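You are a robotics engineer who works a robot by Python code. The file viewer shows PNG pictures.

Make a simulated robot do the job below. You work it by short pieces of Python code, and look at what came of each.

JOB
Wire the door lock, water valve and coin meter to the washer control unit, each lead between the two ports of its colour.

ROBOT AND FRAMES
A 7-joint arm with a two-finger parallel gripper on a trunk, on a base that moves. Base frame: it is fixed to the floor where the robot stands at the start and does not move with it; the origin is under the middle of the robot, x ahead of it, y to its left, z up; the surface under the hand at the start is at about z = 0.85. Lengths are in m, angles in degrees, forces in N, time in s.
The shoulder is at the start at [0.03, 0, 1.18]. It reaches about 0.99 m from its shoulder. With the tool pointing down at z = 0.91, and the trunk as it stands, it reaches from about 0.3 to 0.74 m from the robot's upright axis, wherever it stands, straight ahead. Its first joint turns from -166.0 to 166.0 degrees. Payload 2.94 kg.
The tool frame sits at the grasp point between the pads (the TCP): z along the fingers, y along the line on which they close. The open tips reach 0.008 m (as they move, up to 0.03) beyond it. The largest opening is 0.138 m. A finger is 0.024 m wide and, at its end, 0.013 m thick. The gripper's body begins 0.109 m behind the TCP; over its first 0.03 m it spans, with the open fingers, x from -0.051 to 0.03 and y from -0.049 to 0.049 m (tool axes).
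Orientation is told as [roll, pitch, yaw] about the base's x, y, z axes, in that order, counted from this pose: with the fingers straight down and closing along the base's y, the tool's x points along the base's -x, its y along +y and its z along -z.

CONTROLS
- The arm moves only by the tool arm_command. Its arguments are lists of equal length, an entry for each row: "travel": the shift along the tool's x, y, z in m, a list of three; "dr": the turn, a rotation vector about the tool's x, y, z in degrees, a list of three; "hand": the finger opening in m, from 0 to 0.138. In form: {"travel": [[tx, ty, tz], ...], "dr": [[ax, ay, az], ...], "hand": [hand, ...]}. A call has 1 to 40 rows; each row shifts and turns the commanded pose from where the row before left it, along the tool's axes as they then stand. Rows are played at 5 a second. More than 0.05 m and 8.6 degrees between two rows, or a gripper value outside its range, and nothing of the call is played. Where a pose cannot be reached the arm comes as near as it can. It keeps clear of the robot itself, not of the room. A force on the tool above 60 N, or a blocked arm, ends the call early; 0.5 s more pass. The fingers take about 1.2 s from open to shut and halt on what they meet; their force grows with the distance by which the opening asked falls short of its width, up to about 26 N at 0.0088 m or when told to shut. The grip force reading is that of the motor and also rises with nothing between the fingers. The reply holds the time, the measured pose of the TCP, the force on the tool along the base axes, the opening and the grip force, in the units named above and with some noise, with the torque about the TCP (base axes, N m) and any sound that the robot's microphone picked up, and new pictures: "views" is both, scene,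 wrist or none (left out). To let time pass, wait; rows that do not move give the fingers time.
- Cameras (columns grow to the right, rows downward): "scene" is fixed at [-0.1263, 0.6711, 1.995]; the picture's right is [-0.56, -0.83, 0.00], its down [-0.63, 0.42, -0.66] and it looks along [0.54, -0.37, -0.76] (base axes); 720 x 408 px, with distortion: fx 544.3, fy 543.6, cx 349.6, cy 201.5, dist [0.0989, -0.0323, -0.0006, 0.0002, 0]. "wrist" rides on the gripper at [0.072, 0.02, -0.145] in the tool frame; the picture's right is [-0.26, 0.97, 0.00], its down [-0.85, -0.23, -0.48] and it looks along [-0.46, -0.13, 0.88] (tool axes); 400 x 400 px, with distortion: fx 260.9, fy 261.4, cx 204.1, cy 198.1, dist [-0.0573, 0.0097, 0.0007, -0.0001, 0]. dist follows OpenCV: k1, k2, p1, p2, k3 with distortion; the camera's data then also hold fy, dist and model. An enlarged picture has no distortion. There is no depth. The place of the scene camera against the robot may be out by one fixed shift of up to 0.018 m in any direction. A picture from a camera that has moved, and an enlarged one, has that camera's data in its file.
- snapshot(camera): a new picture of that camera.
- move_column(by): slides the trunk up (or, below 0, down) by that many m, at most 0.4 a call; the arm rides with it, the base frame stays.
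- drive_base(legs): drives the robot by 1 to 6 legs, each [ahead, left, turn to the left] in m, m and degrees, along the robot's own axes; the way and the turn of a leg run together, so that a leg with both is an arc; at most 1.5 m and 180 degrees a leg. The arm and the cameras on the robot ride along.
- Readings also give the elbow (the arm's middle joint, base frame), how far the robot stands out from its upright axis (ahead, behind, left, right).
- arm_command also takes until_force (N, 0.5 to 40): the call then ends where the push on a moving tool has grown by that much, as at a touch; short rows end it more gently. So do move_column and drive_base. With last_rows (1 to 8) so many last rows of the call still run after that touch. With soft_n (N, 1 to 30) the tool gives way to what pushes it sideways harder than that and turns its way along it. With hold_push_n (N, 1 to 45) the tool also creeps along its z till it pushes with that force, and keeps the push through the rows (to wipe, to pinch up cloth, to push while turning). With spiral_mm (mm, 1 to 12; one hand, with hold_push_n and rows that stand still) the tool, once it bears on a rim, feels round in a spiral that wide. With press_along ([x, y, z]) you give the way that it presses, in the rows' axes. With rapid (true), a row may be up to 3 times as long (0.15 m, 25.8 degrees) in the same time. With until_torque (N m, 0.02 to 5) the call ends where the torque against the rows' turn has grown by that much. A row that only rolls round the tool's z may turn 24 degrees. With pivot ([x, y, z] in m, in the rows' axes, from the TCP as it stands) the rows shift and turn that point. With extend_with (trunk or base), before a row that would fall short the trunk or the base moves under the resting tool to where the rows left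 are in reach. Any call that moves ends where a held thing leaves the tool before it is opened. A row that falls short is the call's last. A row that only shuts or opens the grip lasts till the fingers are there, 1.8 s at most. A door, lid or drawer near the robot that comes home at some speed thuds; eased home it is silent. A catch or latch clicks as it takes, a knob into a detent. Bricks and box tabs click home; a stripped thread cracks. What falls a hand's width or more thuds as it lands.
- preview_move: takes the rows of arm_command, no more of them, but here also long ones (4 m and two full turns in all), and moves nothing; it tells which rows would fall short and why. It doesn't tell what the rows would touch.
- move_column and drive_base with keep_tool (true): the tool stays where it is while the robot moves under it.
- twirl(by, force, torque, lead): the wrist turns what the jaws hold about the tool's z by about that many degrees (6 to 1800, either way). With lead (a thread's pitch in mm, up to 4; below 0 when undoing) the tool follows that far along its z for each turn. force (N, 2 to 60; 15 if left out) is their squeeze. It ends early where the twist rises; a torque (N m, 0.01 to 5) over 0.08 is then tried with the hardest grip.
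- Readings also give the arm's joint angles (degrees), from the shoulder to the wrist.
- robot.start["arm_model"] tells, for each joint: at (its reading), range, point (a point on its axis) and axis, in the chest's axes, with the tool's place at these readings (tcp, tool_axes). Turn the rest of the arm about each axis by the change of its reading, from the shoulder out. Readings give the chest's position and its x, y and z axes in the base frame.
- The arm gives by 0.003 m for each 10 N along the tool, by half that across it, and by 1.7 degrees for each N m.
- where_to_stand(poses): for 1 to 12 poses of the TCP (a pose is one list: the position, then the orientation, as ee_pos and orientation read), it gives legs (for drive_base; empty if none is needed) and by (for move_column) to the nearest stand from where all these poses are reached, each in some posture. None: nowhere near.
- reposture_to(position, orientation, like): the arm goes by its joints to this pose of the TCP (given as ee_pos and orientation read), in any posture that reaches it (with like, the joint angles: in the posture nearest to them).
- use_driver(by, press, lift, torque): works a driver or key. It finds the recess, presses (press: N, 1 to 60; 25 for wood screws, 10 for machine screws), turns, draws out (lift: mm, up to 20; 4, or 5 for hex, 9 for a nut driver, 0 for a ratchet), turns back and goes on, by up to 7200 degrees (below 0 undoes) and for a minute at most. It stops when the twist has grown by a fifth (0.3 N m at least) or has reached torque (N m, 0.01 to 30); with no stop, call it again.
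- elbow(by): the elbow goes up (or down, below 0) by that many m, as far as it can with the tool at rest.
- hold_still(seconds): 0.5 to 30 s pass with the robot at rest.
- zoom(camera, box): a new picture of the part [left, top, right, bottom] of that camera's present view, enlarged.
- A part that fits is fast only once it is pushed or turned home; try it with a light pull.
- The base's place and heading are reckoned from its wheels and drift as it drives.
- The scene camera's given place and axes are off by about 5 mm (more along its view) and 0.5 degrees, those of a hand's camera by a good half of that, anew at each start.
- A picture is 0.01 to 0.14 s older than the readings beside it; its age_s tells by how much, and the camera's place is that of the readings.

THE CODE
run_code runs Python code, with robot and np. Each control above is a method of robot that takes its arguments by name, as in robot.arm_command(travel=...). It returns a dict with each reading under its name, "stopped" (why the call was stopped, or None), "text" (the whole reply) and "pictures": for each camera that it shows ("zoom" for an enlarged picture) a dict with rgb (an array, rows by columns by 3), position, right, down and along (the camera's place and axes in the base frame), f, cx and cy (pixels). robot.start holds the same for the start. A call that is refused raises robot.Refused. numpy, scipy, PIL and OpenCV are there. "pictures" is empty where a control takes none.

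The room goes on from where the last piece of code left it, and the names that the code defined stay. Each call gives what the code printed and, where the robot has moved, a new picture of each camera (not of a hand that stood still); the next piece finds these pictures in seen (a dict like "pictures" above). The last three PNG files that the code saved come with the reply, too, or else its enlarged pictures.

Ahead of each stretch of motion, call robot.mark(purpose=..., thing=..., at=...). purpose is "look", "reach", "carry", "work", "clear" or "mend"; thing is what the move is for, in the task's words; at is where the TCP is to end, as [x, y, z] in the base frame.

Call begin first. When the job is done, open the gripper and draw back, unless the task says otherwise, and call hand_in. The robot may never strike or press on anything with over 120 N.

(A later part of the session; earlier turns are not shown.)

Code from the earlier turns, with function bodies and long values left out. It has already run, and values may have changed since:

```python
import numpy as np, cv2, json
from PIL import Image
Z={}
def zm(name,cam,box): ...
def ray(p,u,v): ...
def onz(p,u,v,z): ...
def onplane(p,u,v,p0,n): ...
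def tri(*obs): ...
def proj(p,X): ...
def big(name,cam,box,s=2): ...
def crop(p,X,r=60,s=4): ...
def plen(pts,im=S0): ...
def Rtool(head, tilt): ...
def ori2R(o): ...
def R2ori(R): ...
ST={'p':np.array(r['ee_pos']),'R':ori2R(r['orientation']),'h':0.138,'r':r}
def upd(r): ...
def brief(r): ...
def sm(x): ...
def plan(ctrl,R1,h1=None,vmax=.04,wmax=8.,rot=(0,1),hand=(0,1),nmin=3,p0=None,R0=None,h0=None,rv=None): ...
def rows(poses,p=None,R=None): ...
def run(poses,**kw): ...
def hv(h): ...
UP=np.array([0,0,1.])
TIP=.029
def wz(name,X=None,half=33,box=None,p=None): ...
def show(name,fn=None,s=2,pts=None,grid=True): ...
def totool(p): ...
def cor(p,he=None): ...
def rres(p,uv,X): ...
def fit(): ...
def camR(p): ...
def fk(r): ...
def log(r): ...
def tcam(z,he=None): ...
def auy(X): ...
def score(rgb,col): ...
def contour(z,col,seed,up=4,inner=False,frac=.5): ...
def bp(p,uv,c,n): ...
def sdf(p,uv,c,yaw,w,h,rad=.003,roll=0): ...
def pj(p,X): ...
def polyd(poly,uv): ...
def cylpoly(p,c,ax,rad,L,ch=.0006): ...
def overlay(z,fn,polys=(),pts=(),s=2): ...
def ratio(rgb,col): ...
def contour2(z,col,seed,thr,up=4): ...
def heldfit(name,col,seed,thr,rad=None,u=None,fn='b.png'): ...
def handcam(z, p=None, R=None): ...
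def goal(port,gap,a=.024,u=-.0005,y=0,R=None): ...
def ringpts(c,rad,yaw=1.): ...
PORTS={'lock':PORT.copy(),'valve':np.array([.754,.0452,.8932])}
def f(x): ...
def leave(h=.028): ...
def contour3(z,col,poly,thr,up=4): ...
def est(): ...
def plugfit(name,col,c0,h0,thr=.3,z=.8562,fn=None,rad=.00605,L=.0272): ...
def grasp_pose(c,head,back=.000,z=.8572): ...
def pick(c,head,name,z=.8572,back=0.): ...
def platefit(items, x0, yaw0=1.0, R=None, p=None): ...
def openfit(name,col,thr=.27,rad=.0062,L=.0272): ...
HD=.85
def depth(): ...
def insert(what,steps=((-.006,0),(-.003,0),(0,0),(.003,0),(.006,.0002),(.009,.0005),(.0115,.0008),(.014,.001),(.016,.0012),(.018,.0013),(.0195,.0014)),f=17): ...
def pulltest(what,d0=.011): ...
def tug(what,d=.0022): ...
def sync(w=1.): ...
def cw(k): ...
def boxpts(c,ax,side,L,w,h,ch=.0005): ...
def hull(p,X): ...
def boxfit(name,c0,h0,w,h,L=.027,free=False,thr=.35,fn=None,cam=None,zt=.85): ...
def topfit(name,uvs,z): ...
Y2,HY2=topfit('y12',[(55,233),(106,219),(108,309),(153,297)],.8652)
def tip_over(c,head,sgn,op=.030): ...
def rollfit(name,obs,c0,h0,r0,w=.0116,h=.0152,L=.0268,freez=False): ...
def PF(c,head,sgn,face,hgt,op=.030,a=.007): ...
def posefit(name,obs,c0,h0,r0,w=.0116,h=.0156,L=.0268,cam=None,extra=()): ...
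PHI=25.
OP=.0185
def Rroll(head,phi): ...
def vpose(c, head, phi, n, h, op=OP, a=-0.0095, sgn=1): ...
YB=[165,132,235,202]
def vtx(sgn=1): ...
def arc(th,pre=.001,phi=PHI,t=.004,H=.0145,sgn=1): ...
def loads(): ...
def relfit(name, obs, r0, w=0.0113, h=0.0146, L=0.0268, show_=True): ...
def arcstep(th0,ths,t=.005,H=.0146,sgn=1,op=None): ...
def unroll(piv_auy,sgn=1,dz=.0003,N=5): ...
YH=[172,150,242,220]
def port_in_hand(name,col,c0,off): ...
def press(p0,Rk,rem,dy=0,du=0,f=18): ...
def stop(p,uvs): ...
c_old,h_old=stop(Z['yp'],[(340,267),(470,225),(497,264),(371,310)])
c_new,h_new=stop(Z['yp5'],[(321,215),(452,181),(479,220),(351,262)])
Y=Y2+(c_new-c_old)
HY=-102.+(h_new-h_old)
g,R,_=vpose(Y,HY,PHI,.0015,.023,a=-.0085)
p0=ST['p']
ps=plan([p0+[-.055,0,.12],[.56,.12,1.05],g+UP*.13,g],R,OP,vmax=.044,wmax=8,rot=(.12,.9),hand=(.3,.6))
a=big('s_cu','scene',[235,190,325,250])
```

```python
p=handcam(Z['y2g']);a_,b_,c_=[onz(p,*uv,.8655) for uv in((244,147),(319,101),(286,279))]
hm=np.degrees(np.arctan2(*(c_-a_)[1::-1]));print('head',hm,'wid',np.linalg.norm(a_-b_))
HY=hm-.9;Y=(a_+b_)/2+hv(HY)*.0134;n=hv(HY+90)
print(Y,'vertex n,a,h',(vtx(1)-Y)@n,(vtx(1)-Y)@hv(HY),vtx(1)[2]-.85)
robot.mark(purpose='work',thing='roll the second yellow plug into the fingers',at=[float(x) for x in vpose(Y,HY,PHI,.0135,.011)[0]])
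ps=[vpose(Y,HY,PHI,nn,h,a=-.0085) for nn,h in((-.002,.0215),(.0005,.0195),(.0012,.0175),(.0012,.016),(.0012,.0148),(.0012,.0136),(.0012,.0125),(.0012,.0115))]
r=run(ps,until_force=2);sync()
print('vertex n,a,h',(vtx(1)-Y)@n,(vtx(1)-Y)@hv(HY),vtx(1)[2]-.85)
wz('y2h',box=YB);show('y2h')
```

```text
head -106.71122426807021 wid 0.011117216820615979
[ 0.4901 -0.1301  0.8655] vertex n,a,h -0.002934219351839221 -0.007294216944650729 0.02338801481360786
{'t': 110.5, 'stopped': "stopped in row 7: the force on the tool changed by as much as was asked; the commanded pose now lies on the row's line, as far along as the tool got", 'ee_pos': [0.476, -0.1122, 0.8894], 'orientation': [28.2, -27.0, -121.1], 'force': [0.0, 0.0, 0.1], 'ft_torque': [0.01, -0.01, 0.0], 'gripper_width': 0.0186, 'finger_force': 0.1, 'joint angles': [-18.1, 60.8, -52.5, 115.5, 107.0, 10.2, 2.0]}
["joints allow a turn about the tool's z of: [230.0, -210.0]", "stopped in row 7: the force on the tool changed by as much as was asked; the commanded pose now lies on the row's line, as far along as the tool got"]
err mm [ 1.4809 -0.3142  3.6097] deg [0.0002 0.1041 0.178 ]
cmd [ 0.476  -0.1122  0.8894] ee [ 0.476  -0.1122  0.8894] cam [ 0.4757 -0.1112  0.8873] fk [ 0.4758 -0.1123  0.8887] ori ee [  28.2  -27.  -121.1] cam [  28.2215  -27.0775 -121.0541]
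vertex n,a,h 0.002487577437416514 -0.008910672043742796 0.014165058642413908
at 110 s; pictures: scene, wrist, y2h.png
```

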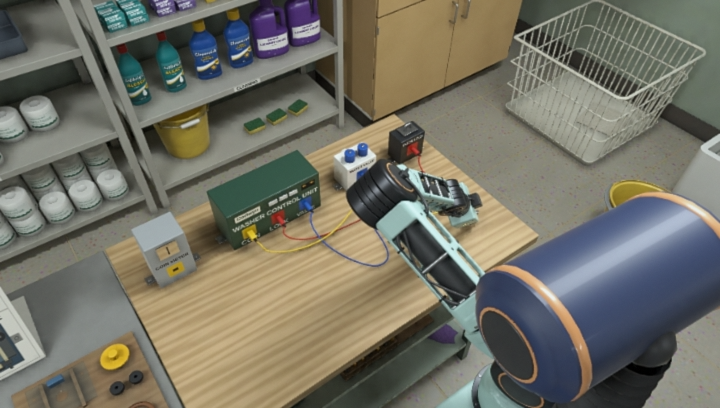

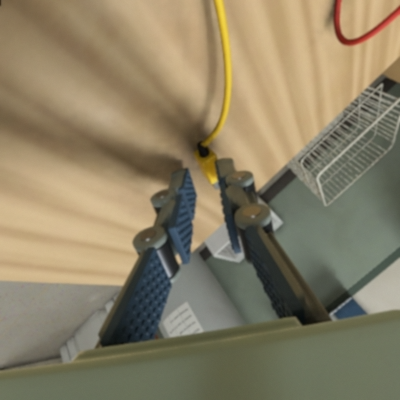

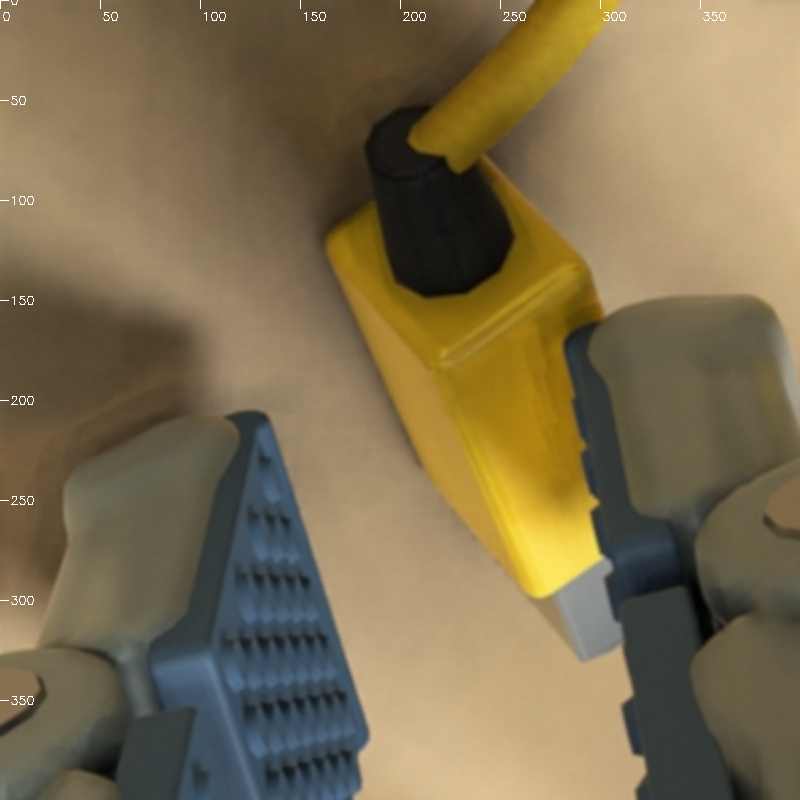

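```python
p0=ST['p'].copy();Rk=ST['R'].copy();n=hv(HY+90)
r=run([(p0+n*y+UP*u,Rk,OP) for y,u in((-.0003,.0015),(-.0018,.0015),(-.0018,.0003),(-.0018,-.001),(-.0018,-.0022))],until_force=2);sync()
print('vertex n,a,h',(vtx(1)-Y)@n,(vtx(1)-Y)@hv(HY),vtx(1)[2]-.85)
wz('y2h',box=YB);show('y2h')
```

```text
{'t': 112.0, 'stopped': "stopped in row 5: the force on the tool changed by as much as was asked; the commanded pose now lies on the row's line, as far along as the tool got", 'ee_pos': [0.4735, -0.1116, 0.8879], 'orientation': [28.2, -27.0, -121.1], 'force': [-0.6, -0.4, 0.3], 'ft_torque': [-0.03, 0.01, -0.01], 'gripper_width': 0.0186, 'finger_force': 0.1, 'joint angles': [-18.7, 61.1, -53.0, 115.9, 107.8, 10.7, 1.6]}
["joints allow a turn about the tool's z of: [230.0, -210.0]", "stopped in row 5: the force on the tool changed by as much as was asked; the commanded pose now lies on the row's line, as far along as the tool got"]
err mm [-0.6235 -0.2211  1.6336] deg [ 0.0381 -0.0118 -0.0278]
cmd [ 0.4735 -0.1116  0.8879] ee [ 0.4735 -0.1116  0.8879] cam [ 0.4739 -0.1112  0.8885] fk [ 0.4746 -0.1106  0.8885] ori ee [  28.2  -27.  -121.1] cam [  28.2947  -27.0894 -121.1136]
vertex n,a,h 0.0005129972442902988 -0.009117371232311572 0.014030655594126418
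at 112 s; pictures: scene, wrist, y2h.png
```

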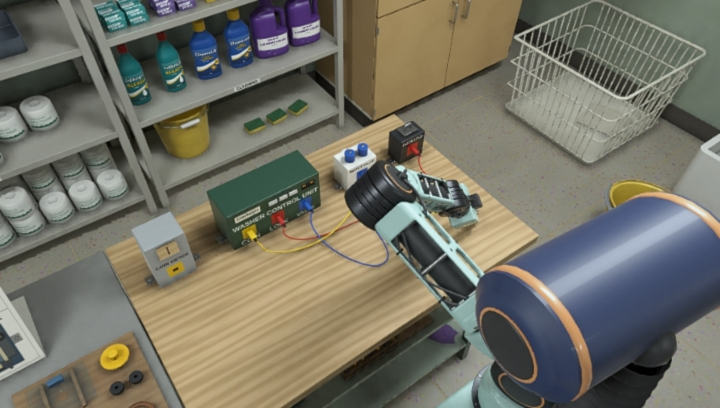

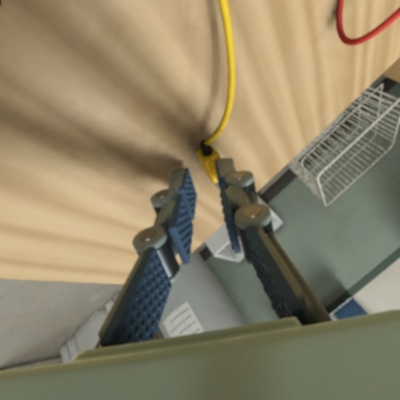

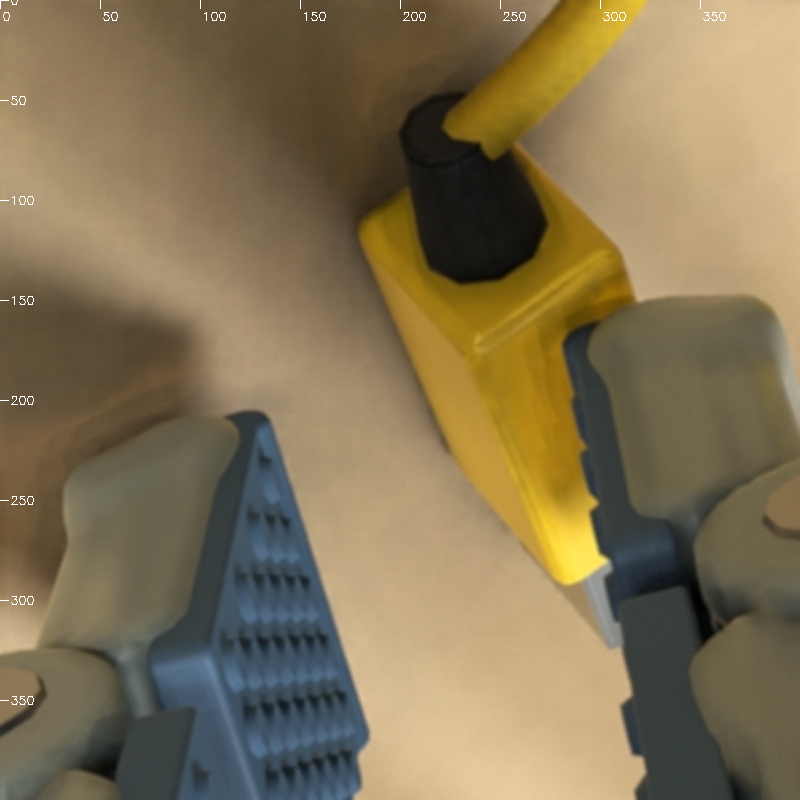

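```python
V0=vtx(1).copy();OPm=ST['r']['gripper_width'];R0=ST['R'].copy()
r=run([arc(0,.0009,t=.0045)]+[arc(th,.0011,t=.0045) for th in(8,16,24,32,32,32)]);loads()
wz('y2i',box=YB);show('y2i')
```

```text
{'t': 113.4, 'stopped': None, 'ee_pos': [0.4823, -0.1146, 0.888], 'orientation': [28.3, -26.9, -121.2], 'force': [-0.2, 0.4, 0.8], 'ft_torque': [-0.01, -0.03, -0.02], 'gripper_width': 0.0186, 'finger_force': 0.2, 'joint angles': [-16.0, 59.5, -50.0, 113.9, 103.5, 7.8, 4.3]}
['mean force: [0.21, -0.38, 0.87]', "joints allow a turn about the tool's z of: [230.0, -210.0]"]
err mm [ 0.3131 -0.9529  0.599 ] deg [ 0.0995 -0.115  -0.0694]
F n,a,up -0.31164892918712006 -0.32074124296155215 0.8 T about axis 0.03161950860743361 if on L 0.009680670283926397 if on T -0.014824244325918124
at 113 s; pictures: scene, wrist, y2i.png
```

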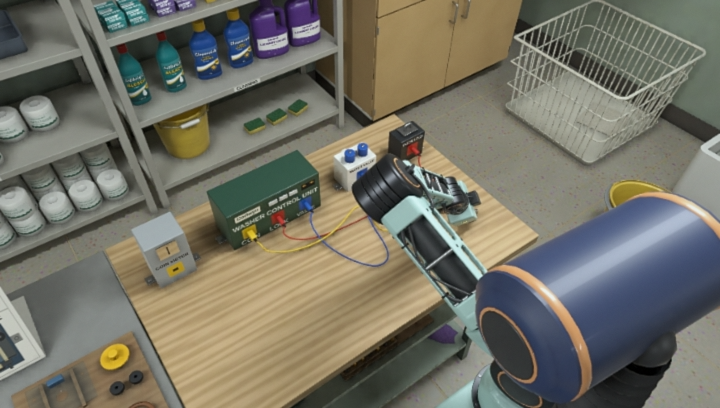

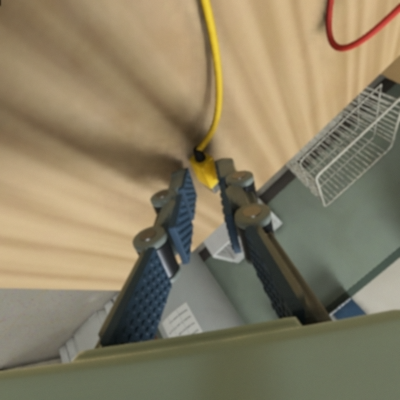

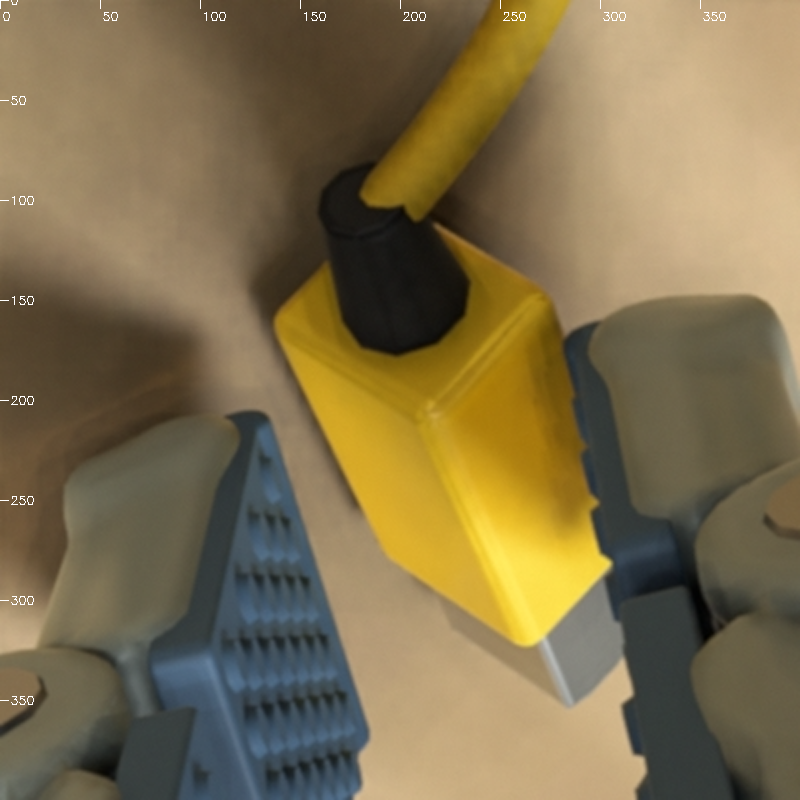

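```python
x=relfit('y2i',[((-1,-1,-1),(136,161)),((-1,-1,1),(212,208)),((-1,1,1),(276,148)),((1,-1,-1),(194,278)),((1,-1,1),(263,325))],42)
```

```text
y2i a,y,u [  2.4591   1.0202 -10.0775] rel roll 38.24041585479253 yaw,pitch [1.4375 1.3719] res [ 0.5 -1.6  1.5  0.4 -2.5  0.7 -0.7 -0.3  1.2  0.9]
   (-1, -1, -1) [-10.5  -8.  -12.6]
   (-1, -1, 1) [-11.    0.8  -1.4]
   (-1, 1, 1) [-11.    9.4  -8.2]
   (-1, 1, -1) [-10.5   0.6 -19.3]
at 113 s; pictures: none, as the robot has not moved
```

```python
robot.mark(purpose='mend',thing='roll the second yellow plug into the fingers',at=[float(x) for x in ST['p']+n*.005])
p0=ST['p'].copy();Rk=ST['R'].copy()
r=run([(p0+n*y+UP*u,Rk,OP) for y,u in((-.0008,.002),(-.003,.004),(-.006,.004),(-.0073,.003))]);sync()
print('vertex n,a,h',(vtx(1)-Y)@n,(vtx(1)-Y)@hv(HY),vtx(1)[2]-.85)
wz('y2j',box=YB);show('y2j')
```

```text
{'t': 114.5, 'stopped': None, 'ee_pos': [0.475, -0.1122, 0.8897], 'orientation': [28.2, -27.0, -121.0], 'force': [-0.5, 0.1, 0.6], 'ft_torque': [0.01, -0.02, 0.05], 'gripper_width': 0.0186, 'finger_force': 0.1, 'joint angles': [-18.3, 60.5, -52.5, 115.7, 106.8, 10.1, 2.1]}
["joints allow a turn about the tool's z of: [230.0, -210.0]"]
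err mm [-0.0291 -0.7616 -0.701 ] deg [0.06   0.0131 0.0853]
cmd [ 0.475  -0.1114  0.8904] ee [ 0.475  -0.1122  0.8897] cam [ 0.4748 -0.1112  0.8885] fk [ 0.476  -0.1107  0.8899] ori ee [  28.2  -27.  -121. ] cam [  28.2016  -27.0479 -121.0852]
vertex n,a,h 0.0017658087854528059 -0.009308522981766171 0.015085780920385039
at 115 s; pictures: scene, wrist, y2j.png
```

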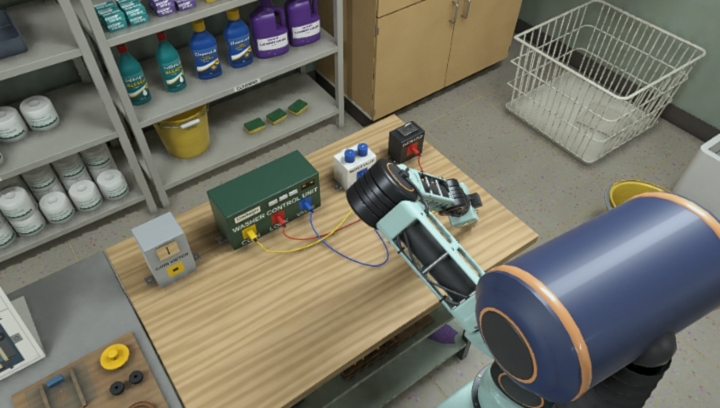

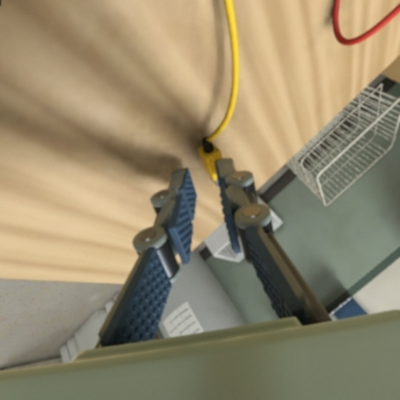

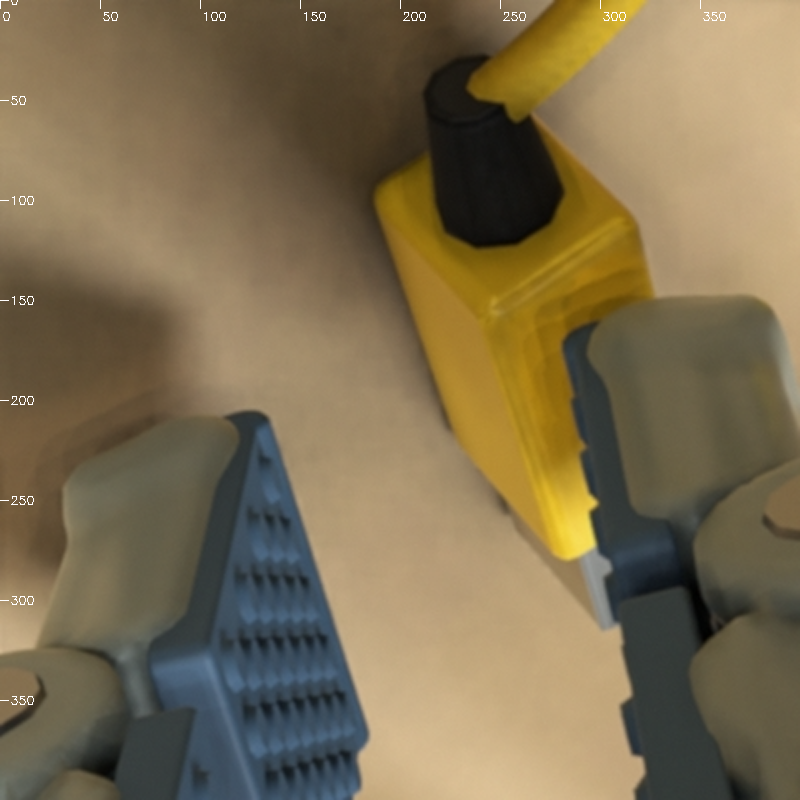

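```python
p=handcam(Z['y2j']);a_,b_,c_=[onz(p,*uv,.8655) for uv in((243,157),(319,106),(281,282))]
hm=np.degrees(np.arctan2(*(c_-a_)[1::-1]));print('head',hm,'wid',np.linalg.norm(a_-b_))
Y=(a_+b_)/2+hv(hm-.9)*.0134;vn=(vtx(1)-Y)@n;print(Y,'vertex n,a,h',vn,(vtx(1)-Y)@hv(HY),vtx(1)[2]-.85)
p0=ST['p'].copy();Rk=ST['R'].copy();dn=np.clip(.0008-vn,-.002,.002)
r=run([(p0+n*dn+UP*u,Rk,OP) for u in(-.0004,-.002,-.0034,-.0034,-.0034)]);loads()
wz('y2k',box=YB);show('y2k')
```

```text
head -109.01230863393387 wid 0.011152431228986927
[ 0.4933 -0.1296  0.8655] vertex n,a,h -0.001145344473237302 -0.007907720035649539 0.015085780920385039
{'t': 115.6, 'stopped': None, 'ee_pos': [0.4769, -0.1134, 0.889], 'orientation': [28.3, -27.0, -121.2], 'force': [-0.2, 0.3, 1.3], 'ft_torque': [-0.04, -0.01, 0.0], 'gripper_width': 0.0186, 'finger_force': 0.3, 'joint angles': [-18.0, 60.9, -52.4, 115.3, 107.0, 10.2, 2.2]}
['mean force: [0.06, 0.27, 1.9]', "joints allow a turn about the tool's z of: [230.0, -210.0]"]
err mm [-0.2203 -1.4681  3.0097] deg [-0.0252 -0.088  -0.1124]
F n,a,up -0.28139326764585126 -0.22542810145052972 1.3 T about axis 0.02163357876760976 if on L 0.021177046568349785 if on T -0.015935567316408595
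at 116 s; pictures: scene, wrist, y2k.png
```

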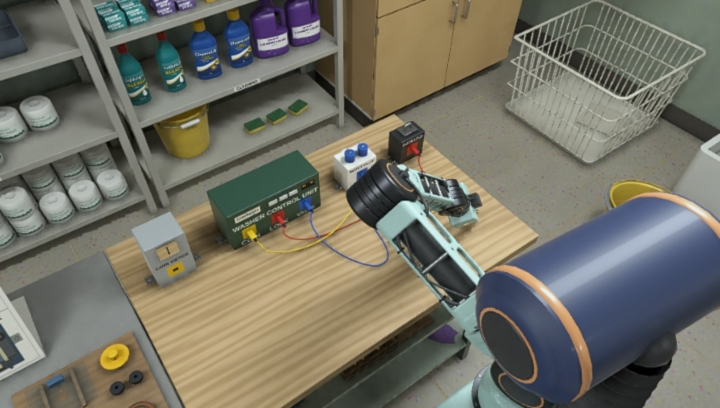

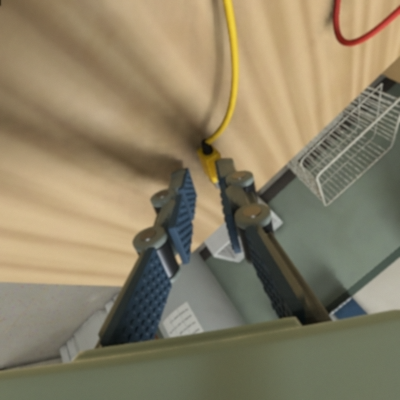

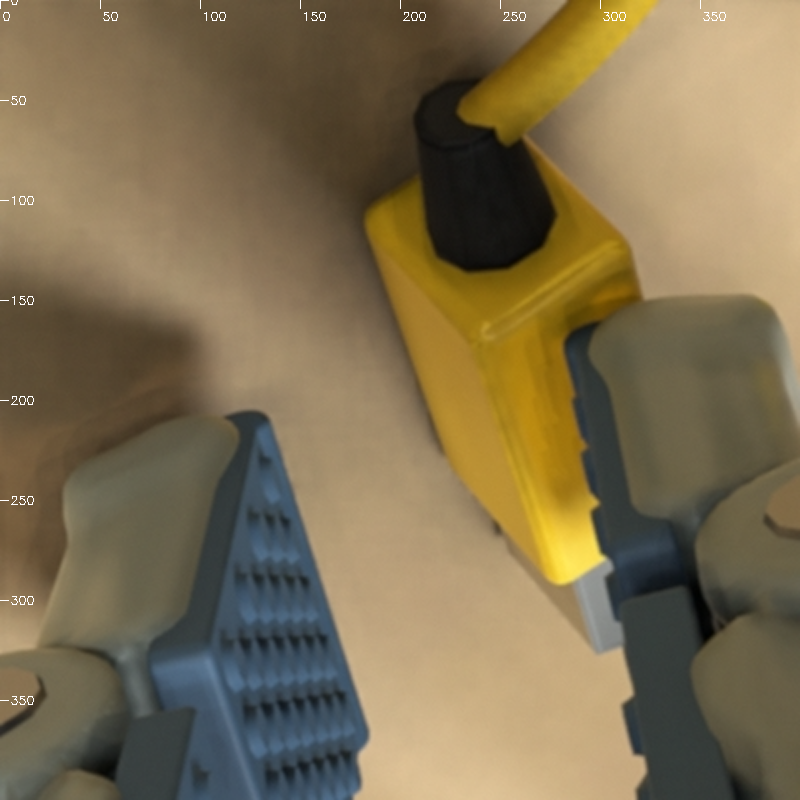

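```python
ST['p']=ST['p']-UP*.0017
ps=[(ST['p'],ST['R'],OP)]+arcstep(0,[7,14,21,28,28,28],t=.0045)
ST['p']=ST['p']+UP*.0017
r=run(ps);loads()
wz('y2l',box=YB);show('y2l')
```

```text
{'t': 117.1, 'stopped': None, 'ee_pos': [0.4831, -0.1151, 0.8888], 'orientation': [28.5, -27.2, -121.4], 'force': [1.0, -0.5, 5.5], 'ft_torque': [-0.07, -0.09, -0.02], 'gripper_width': 0.019, 'finger_force': 0.8, 'joint angles': [-16.7, 60.1, -50.7, 114.0, 104.7, 8.3, 3.8]}
['mean force: [0.59, -0.71, 5.84]', "joints allow a turn about the tool's z of: [230.0, -210.0]"]
err mm [-1.0554 -0.9349  4.106 ] deg [-0.2886 -0.1365 -0.2211]
F n,a,up 1.1044097228165684 0.17400909214242427 5.5 T about axis 0.10696079043880835 if on L 0.14537210522973987 if on T 0.015987229951835456
at 117 s; pictures: scene, wrist, y2l.png
```

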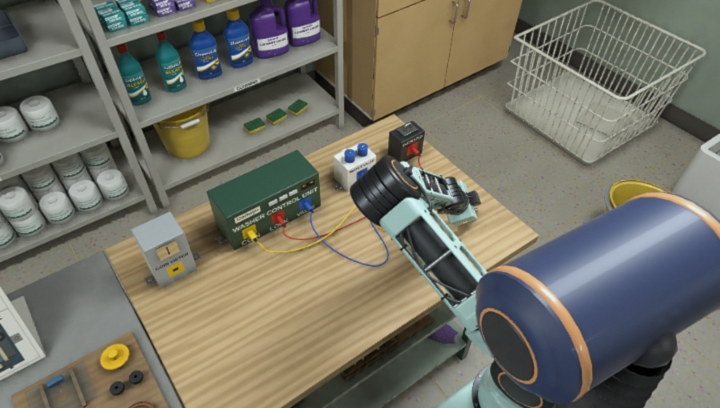

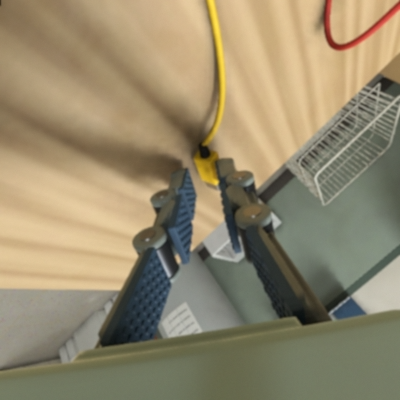

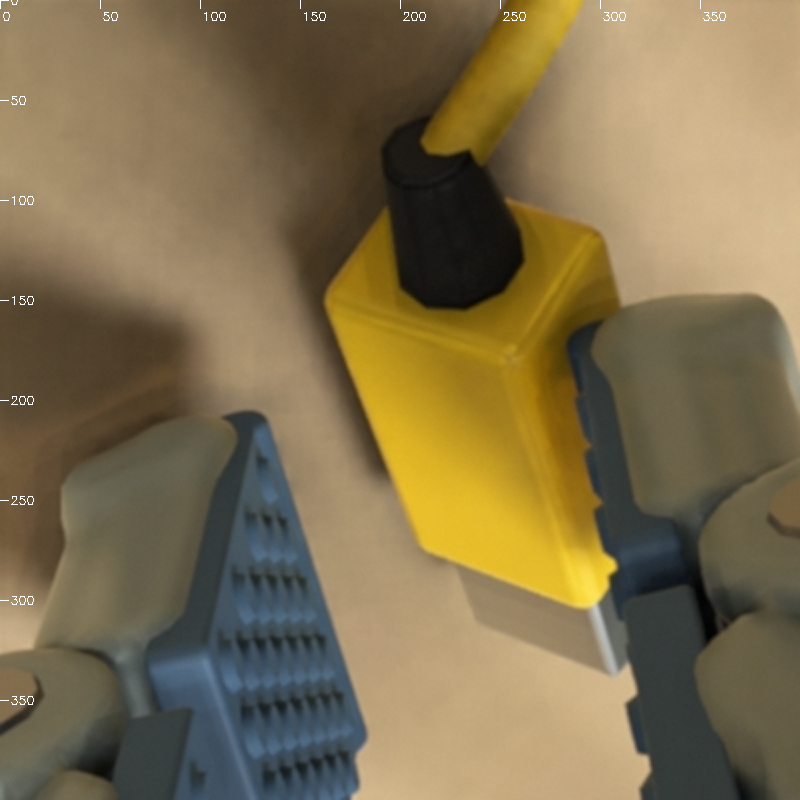

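```python
x=relfit('y2l',[((-1,-1,-1),(162,150)),((-1,-1,1),(255,180)),((-1,1,1),(301,115)),((1,-1,-1),(210,274)),((1,-1,1),(296,307))],51)
p0=ST['p'].copy()
r=run([(p0+n*y+UP*u,ST['R'],OP) for y,u in((.0016,0),(.0032,-.0002),(.0048,-.0005),(.0058,-.0008),(.0058,-.0008),(.0058,-.0008))]);loads()
wz('y2m',box=YB);show('y2m')
```

```text
y2l a,y,u [  1.4607   4.3958 -11.204 ] rel roll 51.08192849489125 yaw,pitch [-0.5399  2.7679] res [-0.9 -1.1  0.8 -0.  -0.4  1.3  0.1  0.5  0.4 -0.7]
   (-1, -1, -1) [-11.8  -4.4 -12.1]
   (-1, -1, 1) [-12.1   6.6  -3.1]
   (-1, 1, 1) [-11.6  13.5 -11.6]
   (-1, 1, -1) [-11.3   2.4 -20.5]
{'t': 118.4, 'stopped': None, 'ee_pos': [0.4899, -0.1164, 0.8875], 'orientation': [28.6, -27.0, -121.3], 'force': [1.5, -1.1, 3.9], 'ft_torque': [-0.1, -0.14, -0.01], 'gripper_width': 0.019, 'finger_force': 2.0, 'joint angles': [-14.5, 59.0, -48.1, 112.6, 101.2, 6.0, 5.9]}
['mean force: [1.58, -0.35, 3.33]', "joints allow a turn about the tool's z of: [230.0, -210.0]"]
err mm [ 0.2164 -0.48    3.606 ] deg [-0.1636 -0.3167 -0.0761]
F n,a,up 1.7625093996192933 0.594609633502215 3.9 T about axis 0.16369405965670022 if on L 0.12688545414967647 if on T 0.046931237740848314
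at 119 s; pictures: scene, wrist, y2m.png
```

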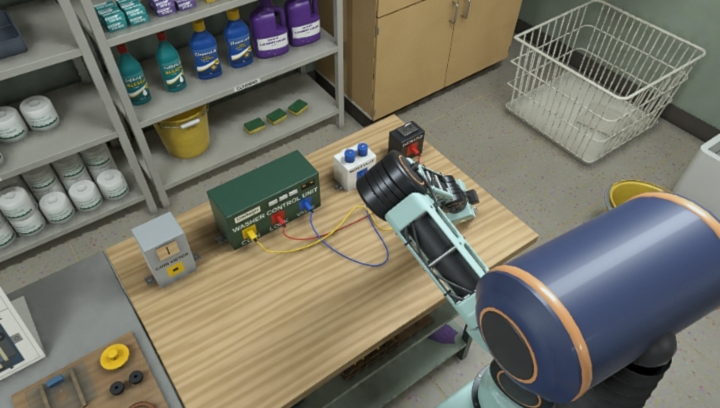

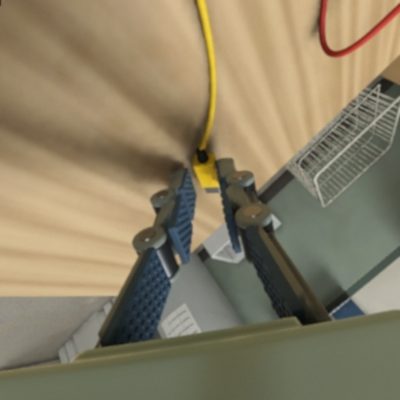

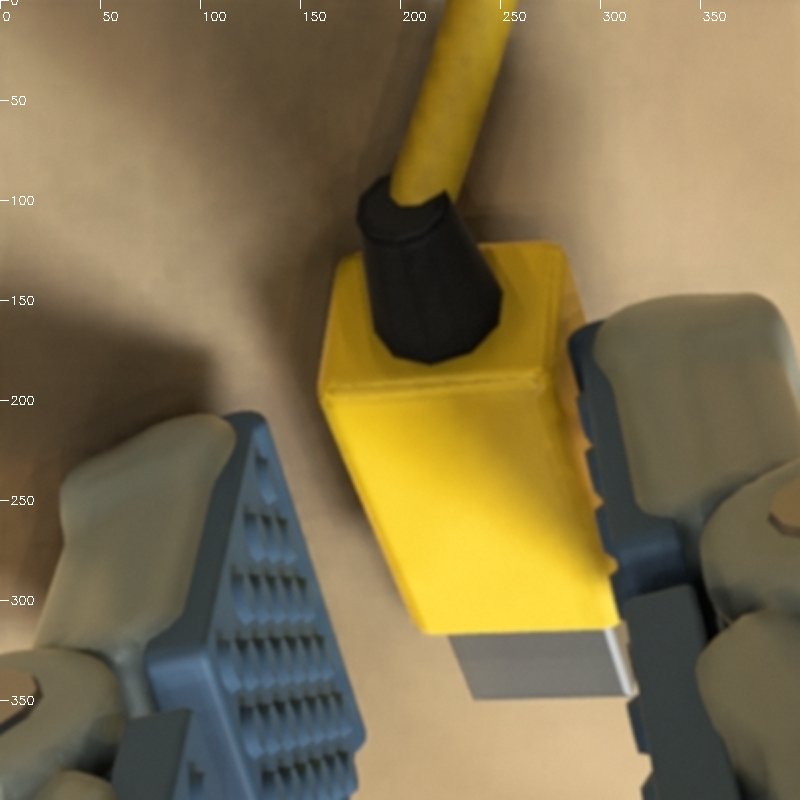

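```python
x=relfit('y2m',[((-1,-1,-1),(158,198)),((-1,-1,1),(273,189)),((-1,1,1),(281,119)),((-1,1,-1),(168,128)),((1,-1,-1),(211,318)),((1,-1,1),(311,314))],75)
pe,Re=est();print('vertex h',(pe+Re@np.array([.012,.0095,TIP]))[2]-.85)
```

```text
y2m a,y,u [-0.6094  2.8449 -6.1444] rel roll 76.94979813167824 yaw,pitch [-0.2692  1.4929] res [ 0.1 -0.7 -0.1  0.5 -0.8  0.2  0.7  0.2 -1.5  0.3  1.6 -0.5]
   (-1, -1, -1) [-13.9  -5.2  -2.8]
   (-1, -1, 1) [-14.    8.6   0.4]
   (-1, 1, 1) [-13.7  11.1 -10.2]
   (-1, 1, -1) [-13.7  -2.8 -13.4]
cmd [ 0.4897 -0.1159  0.8839] ee [ 0.4899 -0.1164  0.8875] cam [ 0.4899 -0.1162  0.8845] fk [ 0.4897 -0.1167  0.8864] ori ee [  28.6  -27.  -121.3] cam [  28.5728  -27.0597 -121.2947]
vertex h 0.012021256557416593
at 119 s; pictures: none, as the robot has not moved
```

```python
p0=ST['p'].copy();yv=ST['R'][:,1]
r=run([(p0+yv*.0008,ST['R'],.0115),(p0+yv*.0016,ST['R'],.0115),(p0+yv*.0016,ST['R'],.0115),(p0+yv*.0016,ST['R'],.0115)]);loads()
wz('y2n',box=YB);show('y2n')
```

```text
{'t': 119.7, 'stopped': None, 'ee_pos': [0.4908, -0.1169, 0.8878], 'orientation': [28.0, -27.1, -121.2], 'force': [0.0, -0.1, 4.6], 'ft_torque': [-0.02, -0.07, -0.04], 'gripper_width': 0.0157, 'finger_force': 9.8, 'joint angles': [-12.2, 56.9, -45.0, 112.2, 97.0, 3.3, 8.1]}
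['mean force: [-0.43, 0.16, 3.57]', "joints allow a turn about the tool's z of: [230.0, -210.0]"]
err mm [-0.2689 -0.5473  3.2325] deg [ 0.0273  0.1924 -0.2488]
F n,a,up 0.030255661541268797 0.09531314151102244 4.6 T about axis 0.07277033136596947 if on L 0.09986950049612348 if on T -0.019099918381182426
at 120 s; pictures: scene, wrist, y2n.png
```

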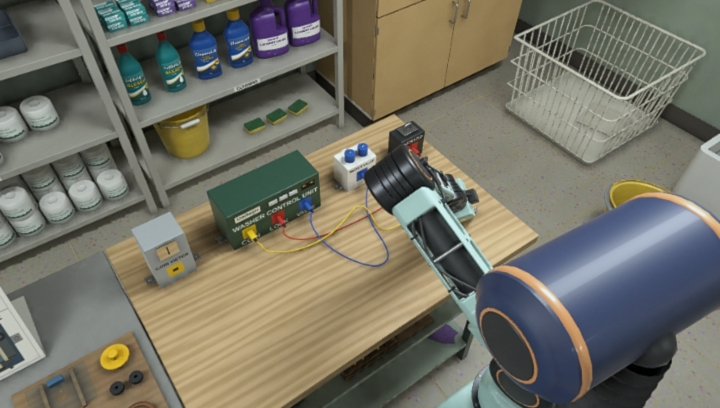

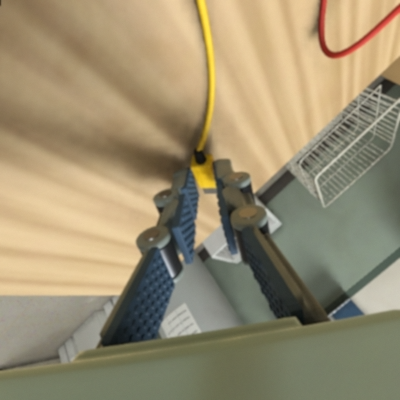

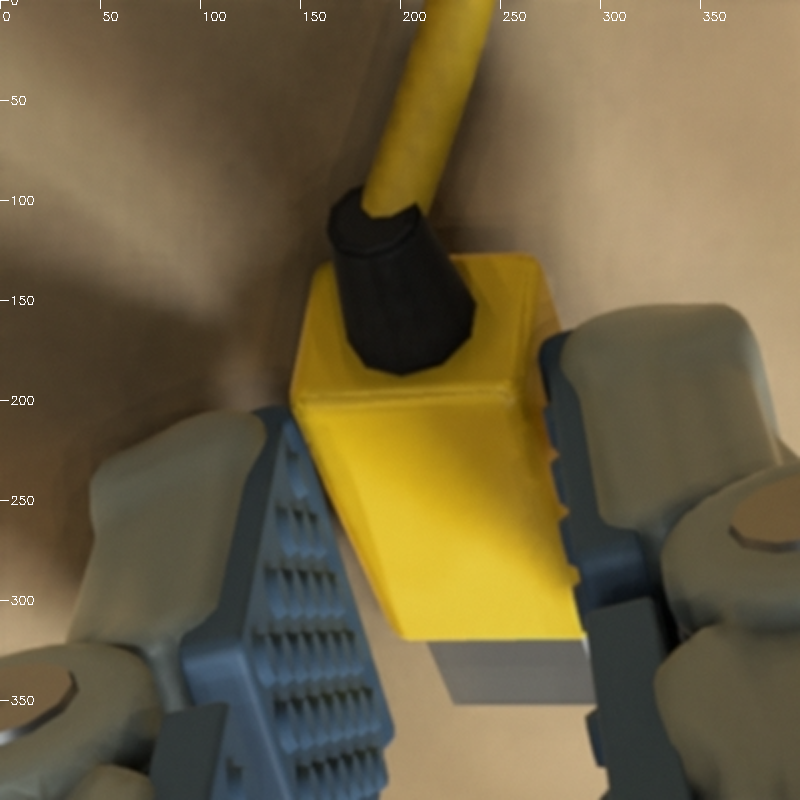

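```python
ps=unroll([0,-.0038,-.0135],dz=.0015);print(robot.preview_move(**rows(ps))['text'])
r=run(ps);loads()
wz('y2o',box=YB);show('y2o');pe,Re=est();print('corner height',(pe+Re@np.array([.012,0,TIP]))[2]-.85)
```

```text
every row is in reach
{'t': 121.2, 'stopped': None, 'ee_pos': [0.5062, -0.122, 0.8899], 'orientation': [0.0, -29.8, -107.6], 'force': [-0.2, 0.2, 1.1], 'ft_torque': [-0.01, 0.0, 0.0], 'gripper_width': 0.0154, 'finger_force': 9.0, 'joint angles': [-16.7, 78.6, -68.8, 86.5, 50.8, 50.0, 55.4]}
["joints allow a turn about the tool's z of: [120.0, -290.0]"]
err mm [-0.7614 -0.6213  1.8301] deg [ 0.1906 -0.0605  0.0112]
F n,a,up -0.25113760610458247 -0.13011495993950728 1.1 T about axis 0.003025566154126879 if on L 0.002415919508139327 if on T -0.02904408049186066
cmd [ 0.507  -0.1214  0.8881] ee [ 0.5062 -0.122   0.8899] cam [ 0.507  -0.1197  0.8894] fk [ 0.5076 -0.1212  0.8897] ori ee [   0.   -29.8 -107.6] cam [  -0.0177  -29.8222 -107.5092]
corner height 0.0085363498010248
at 121 s; pictures: scene, wrist, y2o.png
```

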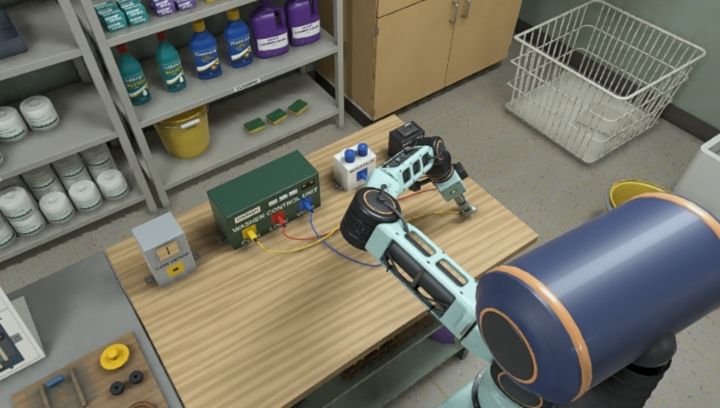

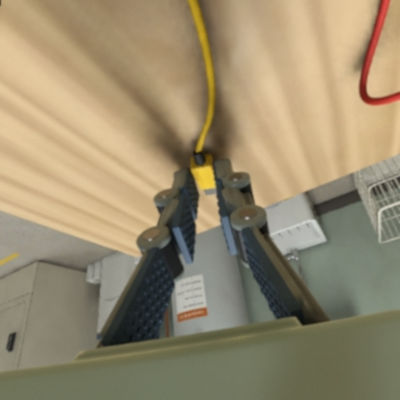

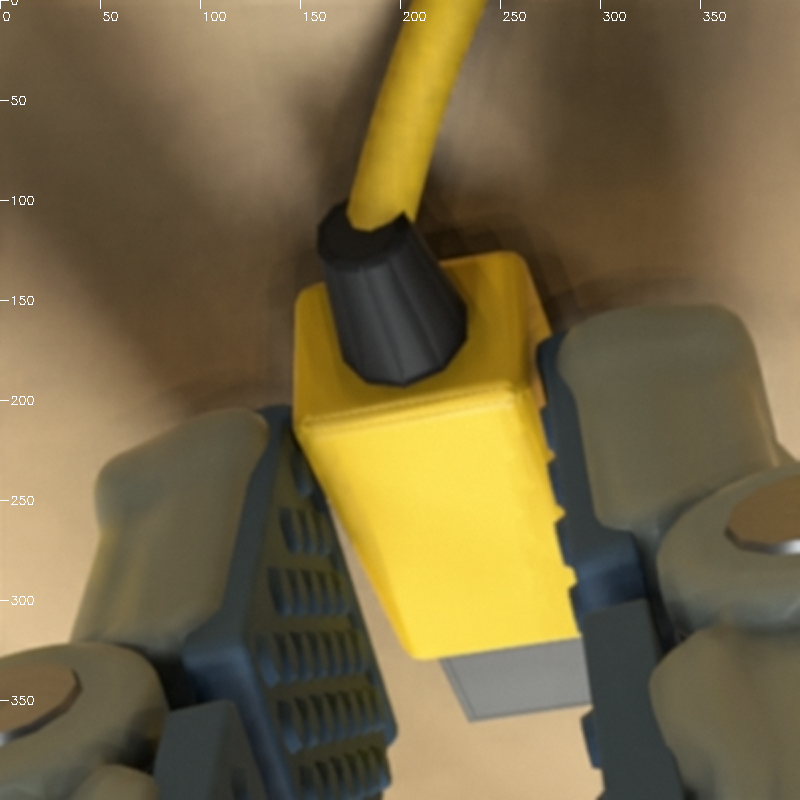

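```python
p0=ST['p'].copy();R=Rtool(HY,30)
ps=[(p0+hv(HY)*a+hv(HY+90)*n_-UP*d,R,ST['h']) for a,n_,d in((0,.0004,.0015),(.0003,.001,.0035),(.0007,.0012,.0055),(.001,.0012,.0075),(.0013,.0012,.0095),(.0014,.0012,.011),(.0014,.0012,.012),(.0014,.0012,.012),(.0014,.0012,.012))]
r=run(ps,until_force=22)
pe,Re=est();print('corner height',(pe+Re@np.array([.012,0,TIP]))[2]-.85)
wz('y2p',box=YB);show('y2p')
```

```text
{'t': 123.1, 'stopped': None, 'ee_pos': [0.5075, -0.1237, 0.88], 'orientation': [0.2, -29.9, -107.7], 'force': [1.3, 2.4, 7.0], 'ft_torque': [-0.03, 0.03, -0.01], 'gripper_width': 0.0152, 'finger_force': 8.4, 'joint angles': [-16.2, 79.4, -68.2, 86.0, 51.2, 49.3, 55.7]}
['mean force: [0.79, 2.42, 7.12]', "joints allow a turn about the tool's z of: [120.0, -300.0]"]
err mm [-0.1816 -0.6238  3.9301] deg [ 0.0427 -0.1955  0.0111]
cmd [ 0.5077 -0.1231  0.8761] ee [ 0.5075 -0.1237  0.88  ] cam [ 0.5077 -0.1235  0.8806] fk [ 0.5082 -0.1235  0.8809] ori ee [   0.2  -29.9 -107.7] cam [   0.2409  -29.8758 -107.632 ]
corner height -0.000609408684170476
at 124 s; pictures: scene, wrist, y2p.png
```

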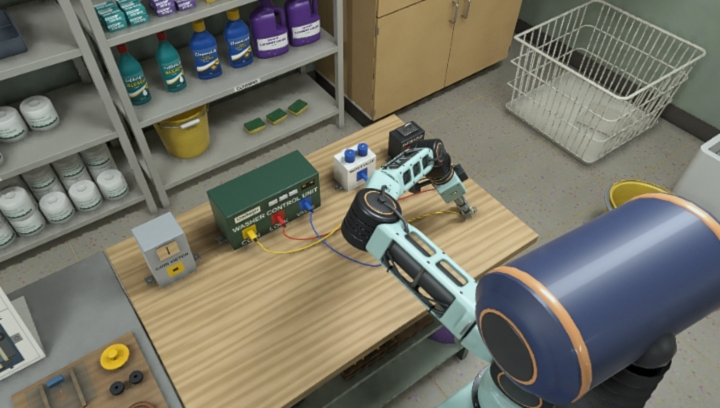

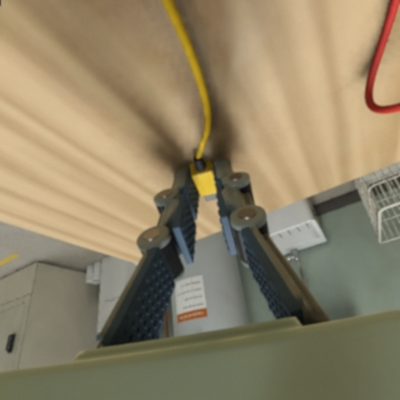

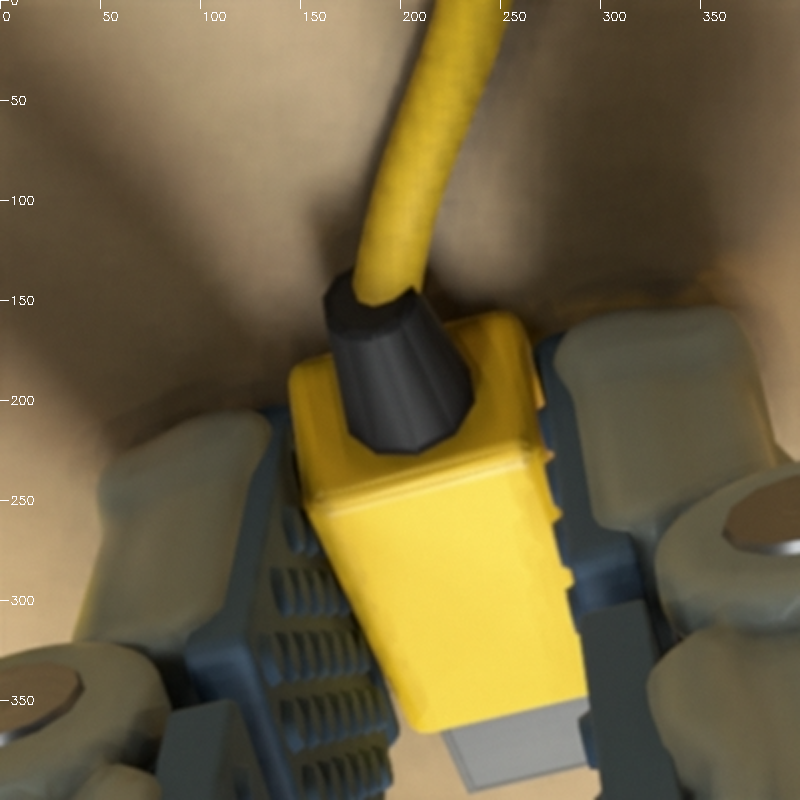

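```python
pn=ST['p'].copy();pn[2]=pe[2]-.0005
r=run([((ST['p']+pn)/2,R,.006),(pn,R,0.),(pn,R,0.)]);sync()
A=dict(a=.028,u=-.0008,y=.0001)
PORT=np.array([.7430,.6062,.8928]);R=Rtool(HD,30);g=goal(PORT,.010,**A);p0=ST['p']
robot.mark(purpose='carry',thing='yellow lead, second plug to the coin meter',at=[float(x) for x in goal(PORT,0,**A)])
ps=plan([p0+[0,0,.17],[.54,.20,1.13],[.56,.62,1.03],[.63,.61,.92],g],R,0.,vmax=.042,wmax=8,rot=(.1,.75))
pv=robot.preview_move(**rows(ps))['text'];print(len(ps),np.array([q for q,_,_ in ps])[::3],pv)
if 'every row' in pv and r['gripper_width']>.0145:
    r=run(ps);sync()
    wz('y2q',box=YH);wz('kW',box=[115,110,305,300]);show('y2q');show(handcam(Z['kW']),'kW.png',pts=[PORT])
```

```text
{'t': 124.2, 'stopped': None, 'ee_pos': [0.5064, -0.1238, 0.882], 'orientation': [0.2, -29.8, -107.7], 'force': [0.0, 0.0, 0.5], 'ft_torque': [0.02, -0.02, -0.01], 'gripper_width': 0.0152, 'finger_force': 26.1, 'joint angles': [-16.2, 79.1, -68.2, 86.3, 51.1, 49.2, 55.6]}
["joints allow a turn about the tool's z of: [120.0, -290.0]"]
err mm [-1.2816 -0.7238  1.9869] deg [ 0.138  -0.2259  0.0109]
cmd [ 0.5077 -0.1231  0.88  ] ee [ 0.5064 -0.1238  0.882 ] cam [ 0.5078 -0.124   0.8827] fk [ 0.507  -0.124   0.8827] ori ee [   0.2  -29.8 -107.7] cam [   0.2604  -29.7272 -107.7227]
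24 [[ 0.5072 -0.123   0.897 ]
 [ 0.5132 -0.0598  0.9867]
 [ 0.5236  0.051   1.0317]
 [ 0.5358  0.1697  1.0482]
 [ 0.5504  0.2894  1.0462]
 [ 0.5691  0.4071  1.0284]
 [ 0.5968  0.5188  0.993 ]
 [ 0.6539  0.6024  0.9329]] every row is in reach
{'t': 129.6, 'stopped': None, 'ee_pos': [0.6912, 0.606, 0.916], 'orientation': [0.0, -29.8, 0.8], 'force': [-0.1, 0.6, 0.6], 'ft_torque': [-0.03, 0.02, -0.01], 'gripper_width': 0.0152, 'finger_force': 25.4, 'joint angles': [-58.0, 72.5, -49.7, 59.5, 42.5, 38.8, 17.6]}
["joints allow a turn about the tool's z of: [160.0, -230.0]"]
err mm [ 0.6927  0.6788 -2.7147] deg [-0.0029  0.2    -0.05  ]
cmd [0.6905 0.6053 0.9187] ee [0.6912 0.606  0.916 ] cam [0.6904 0.6062 0.9159] fk [0.6902 0.6084 0.9171] ori ee [  0.  -29.8   0.8] cam [  0.033  -29.7583   0.6964]
at 130 s; pictures: scene, wrist, y2q.png, kW.png
```

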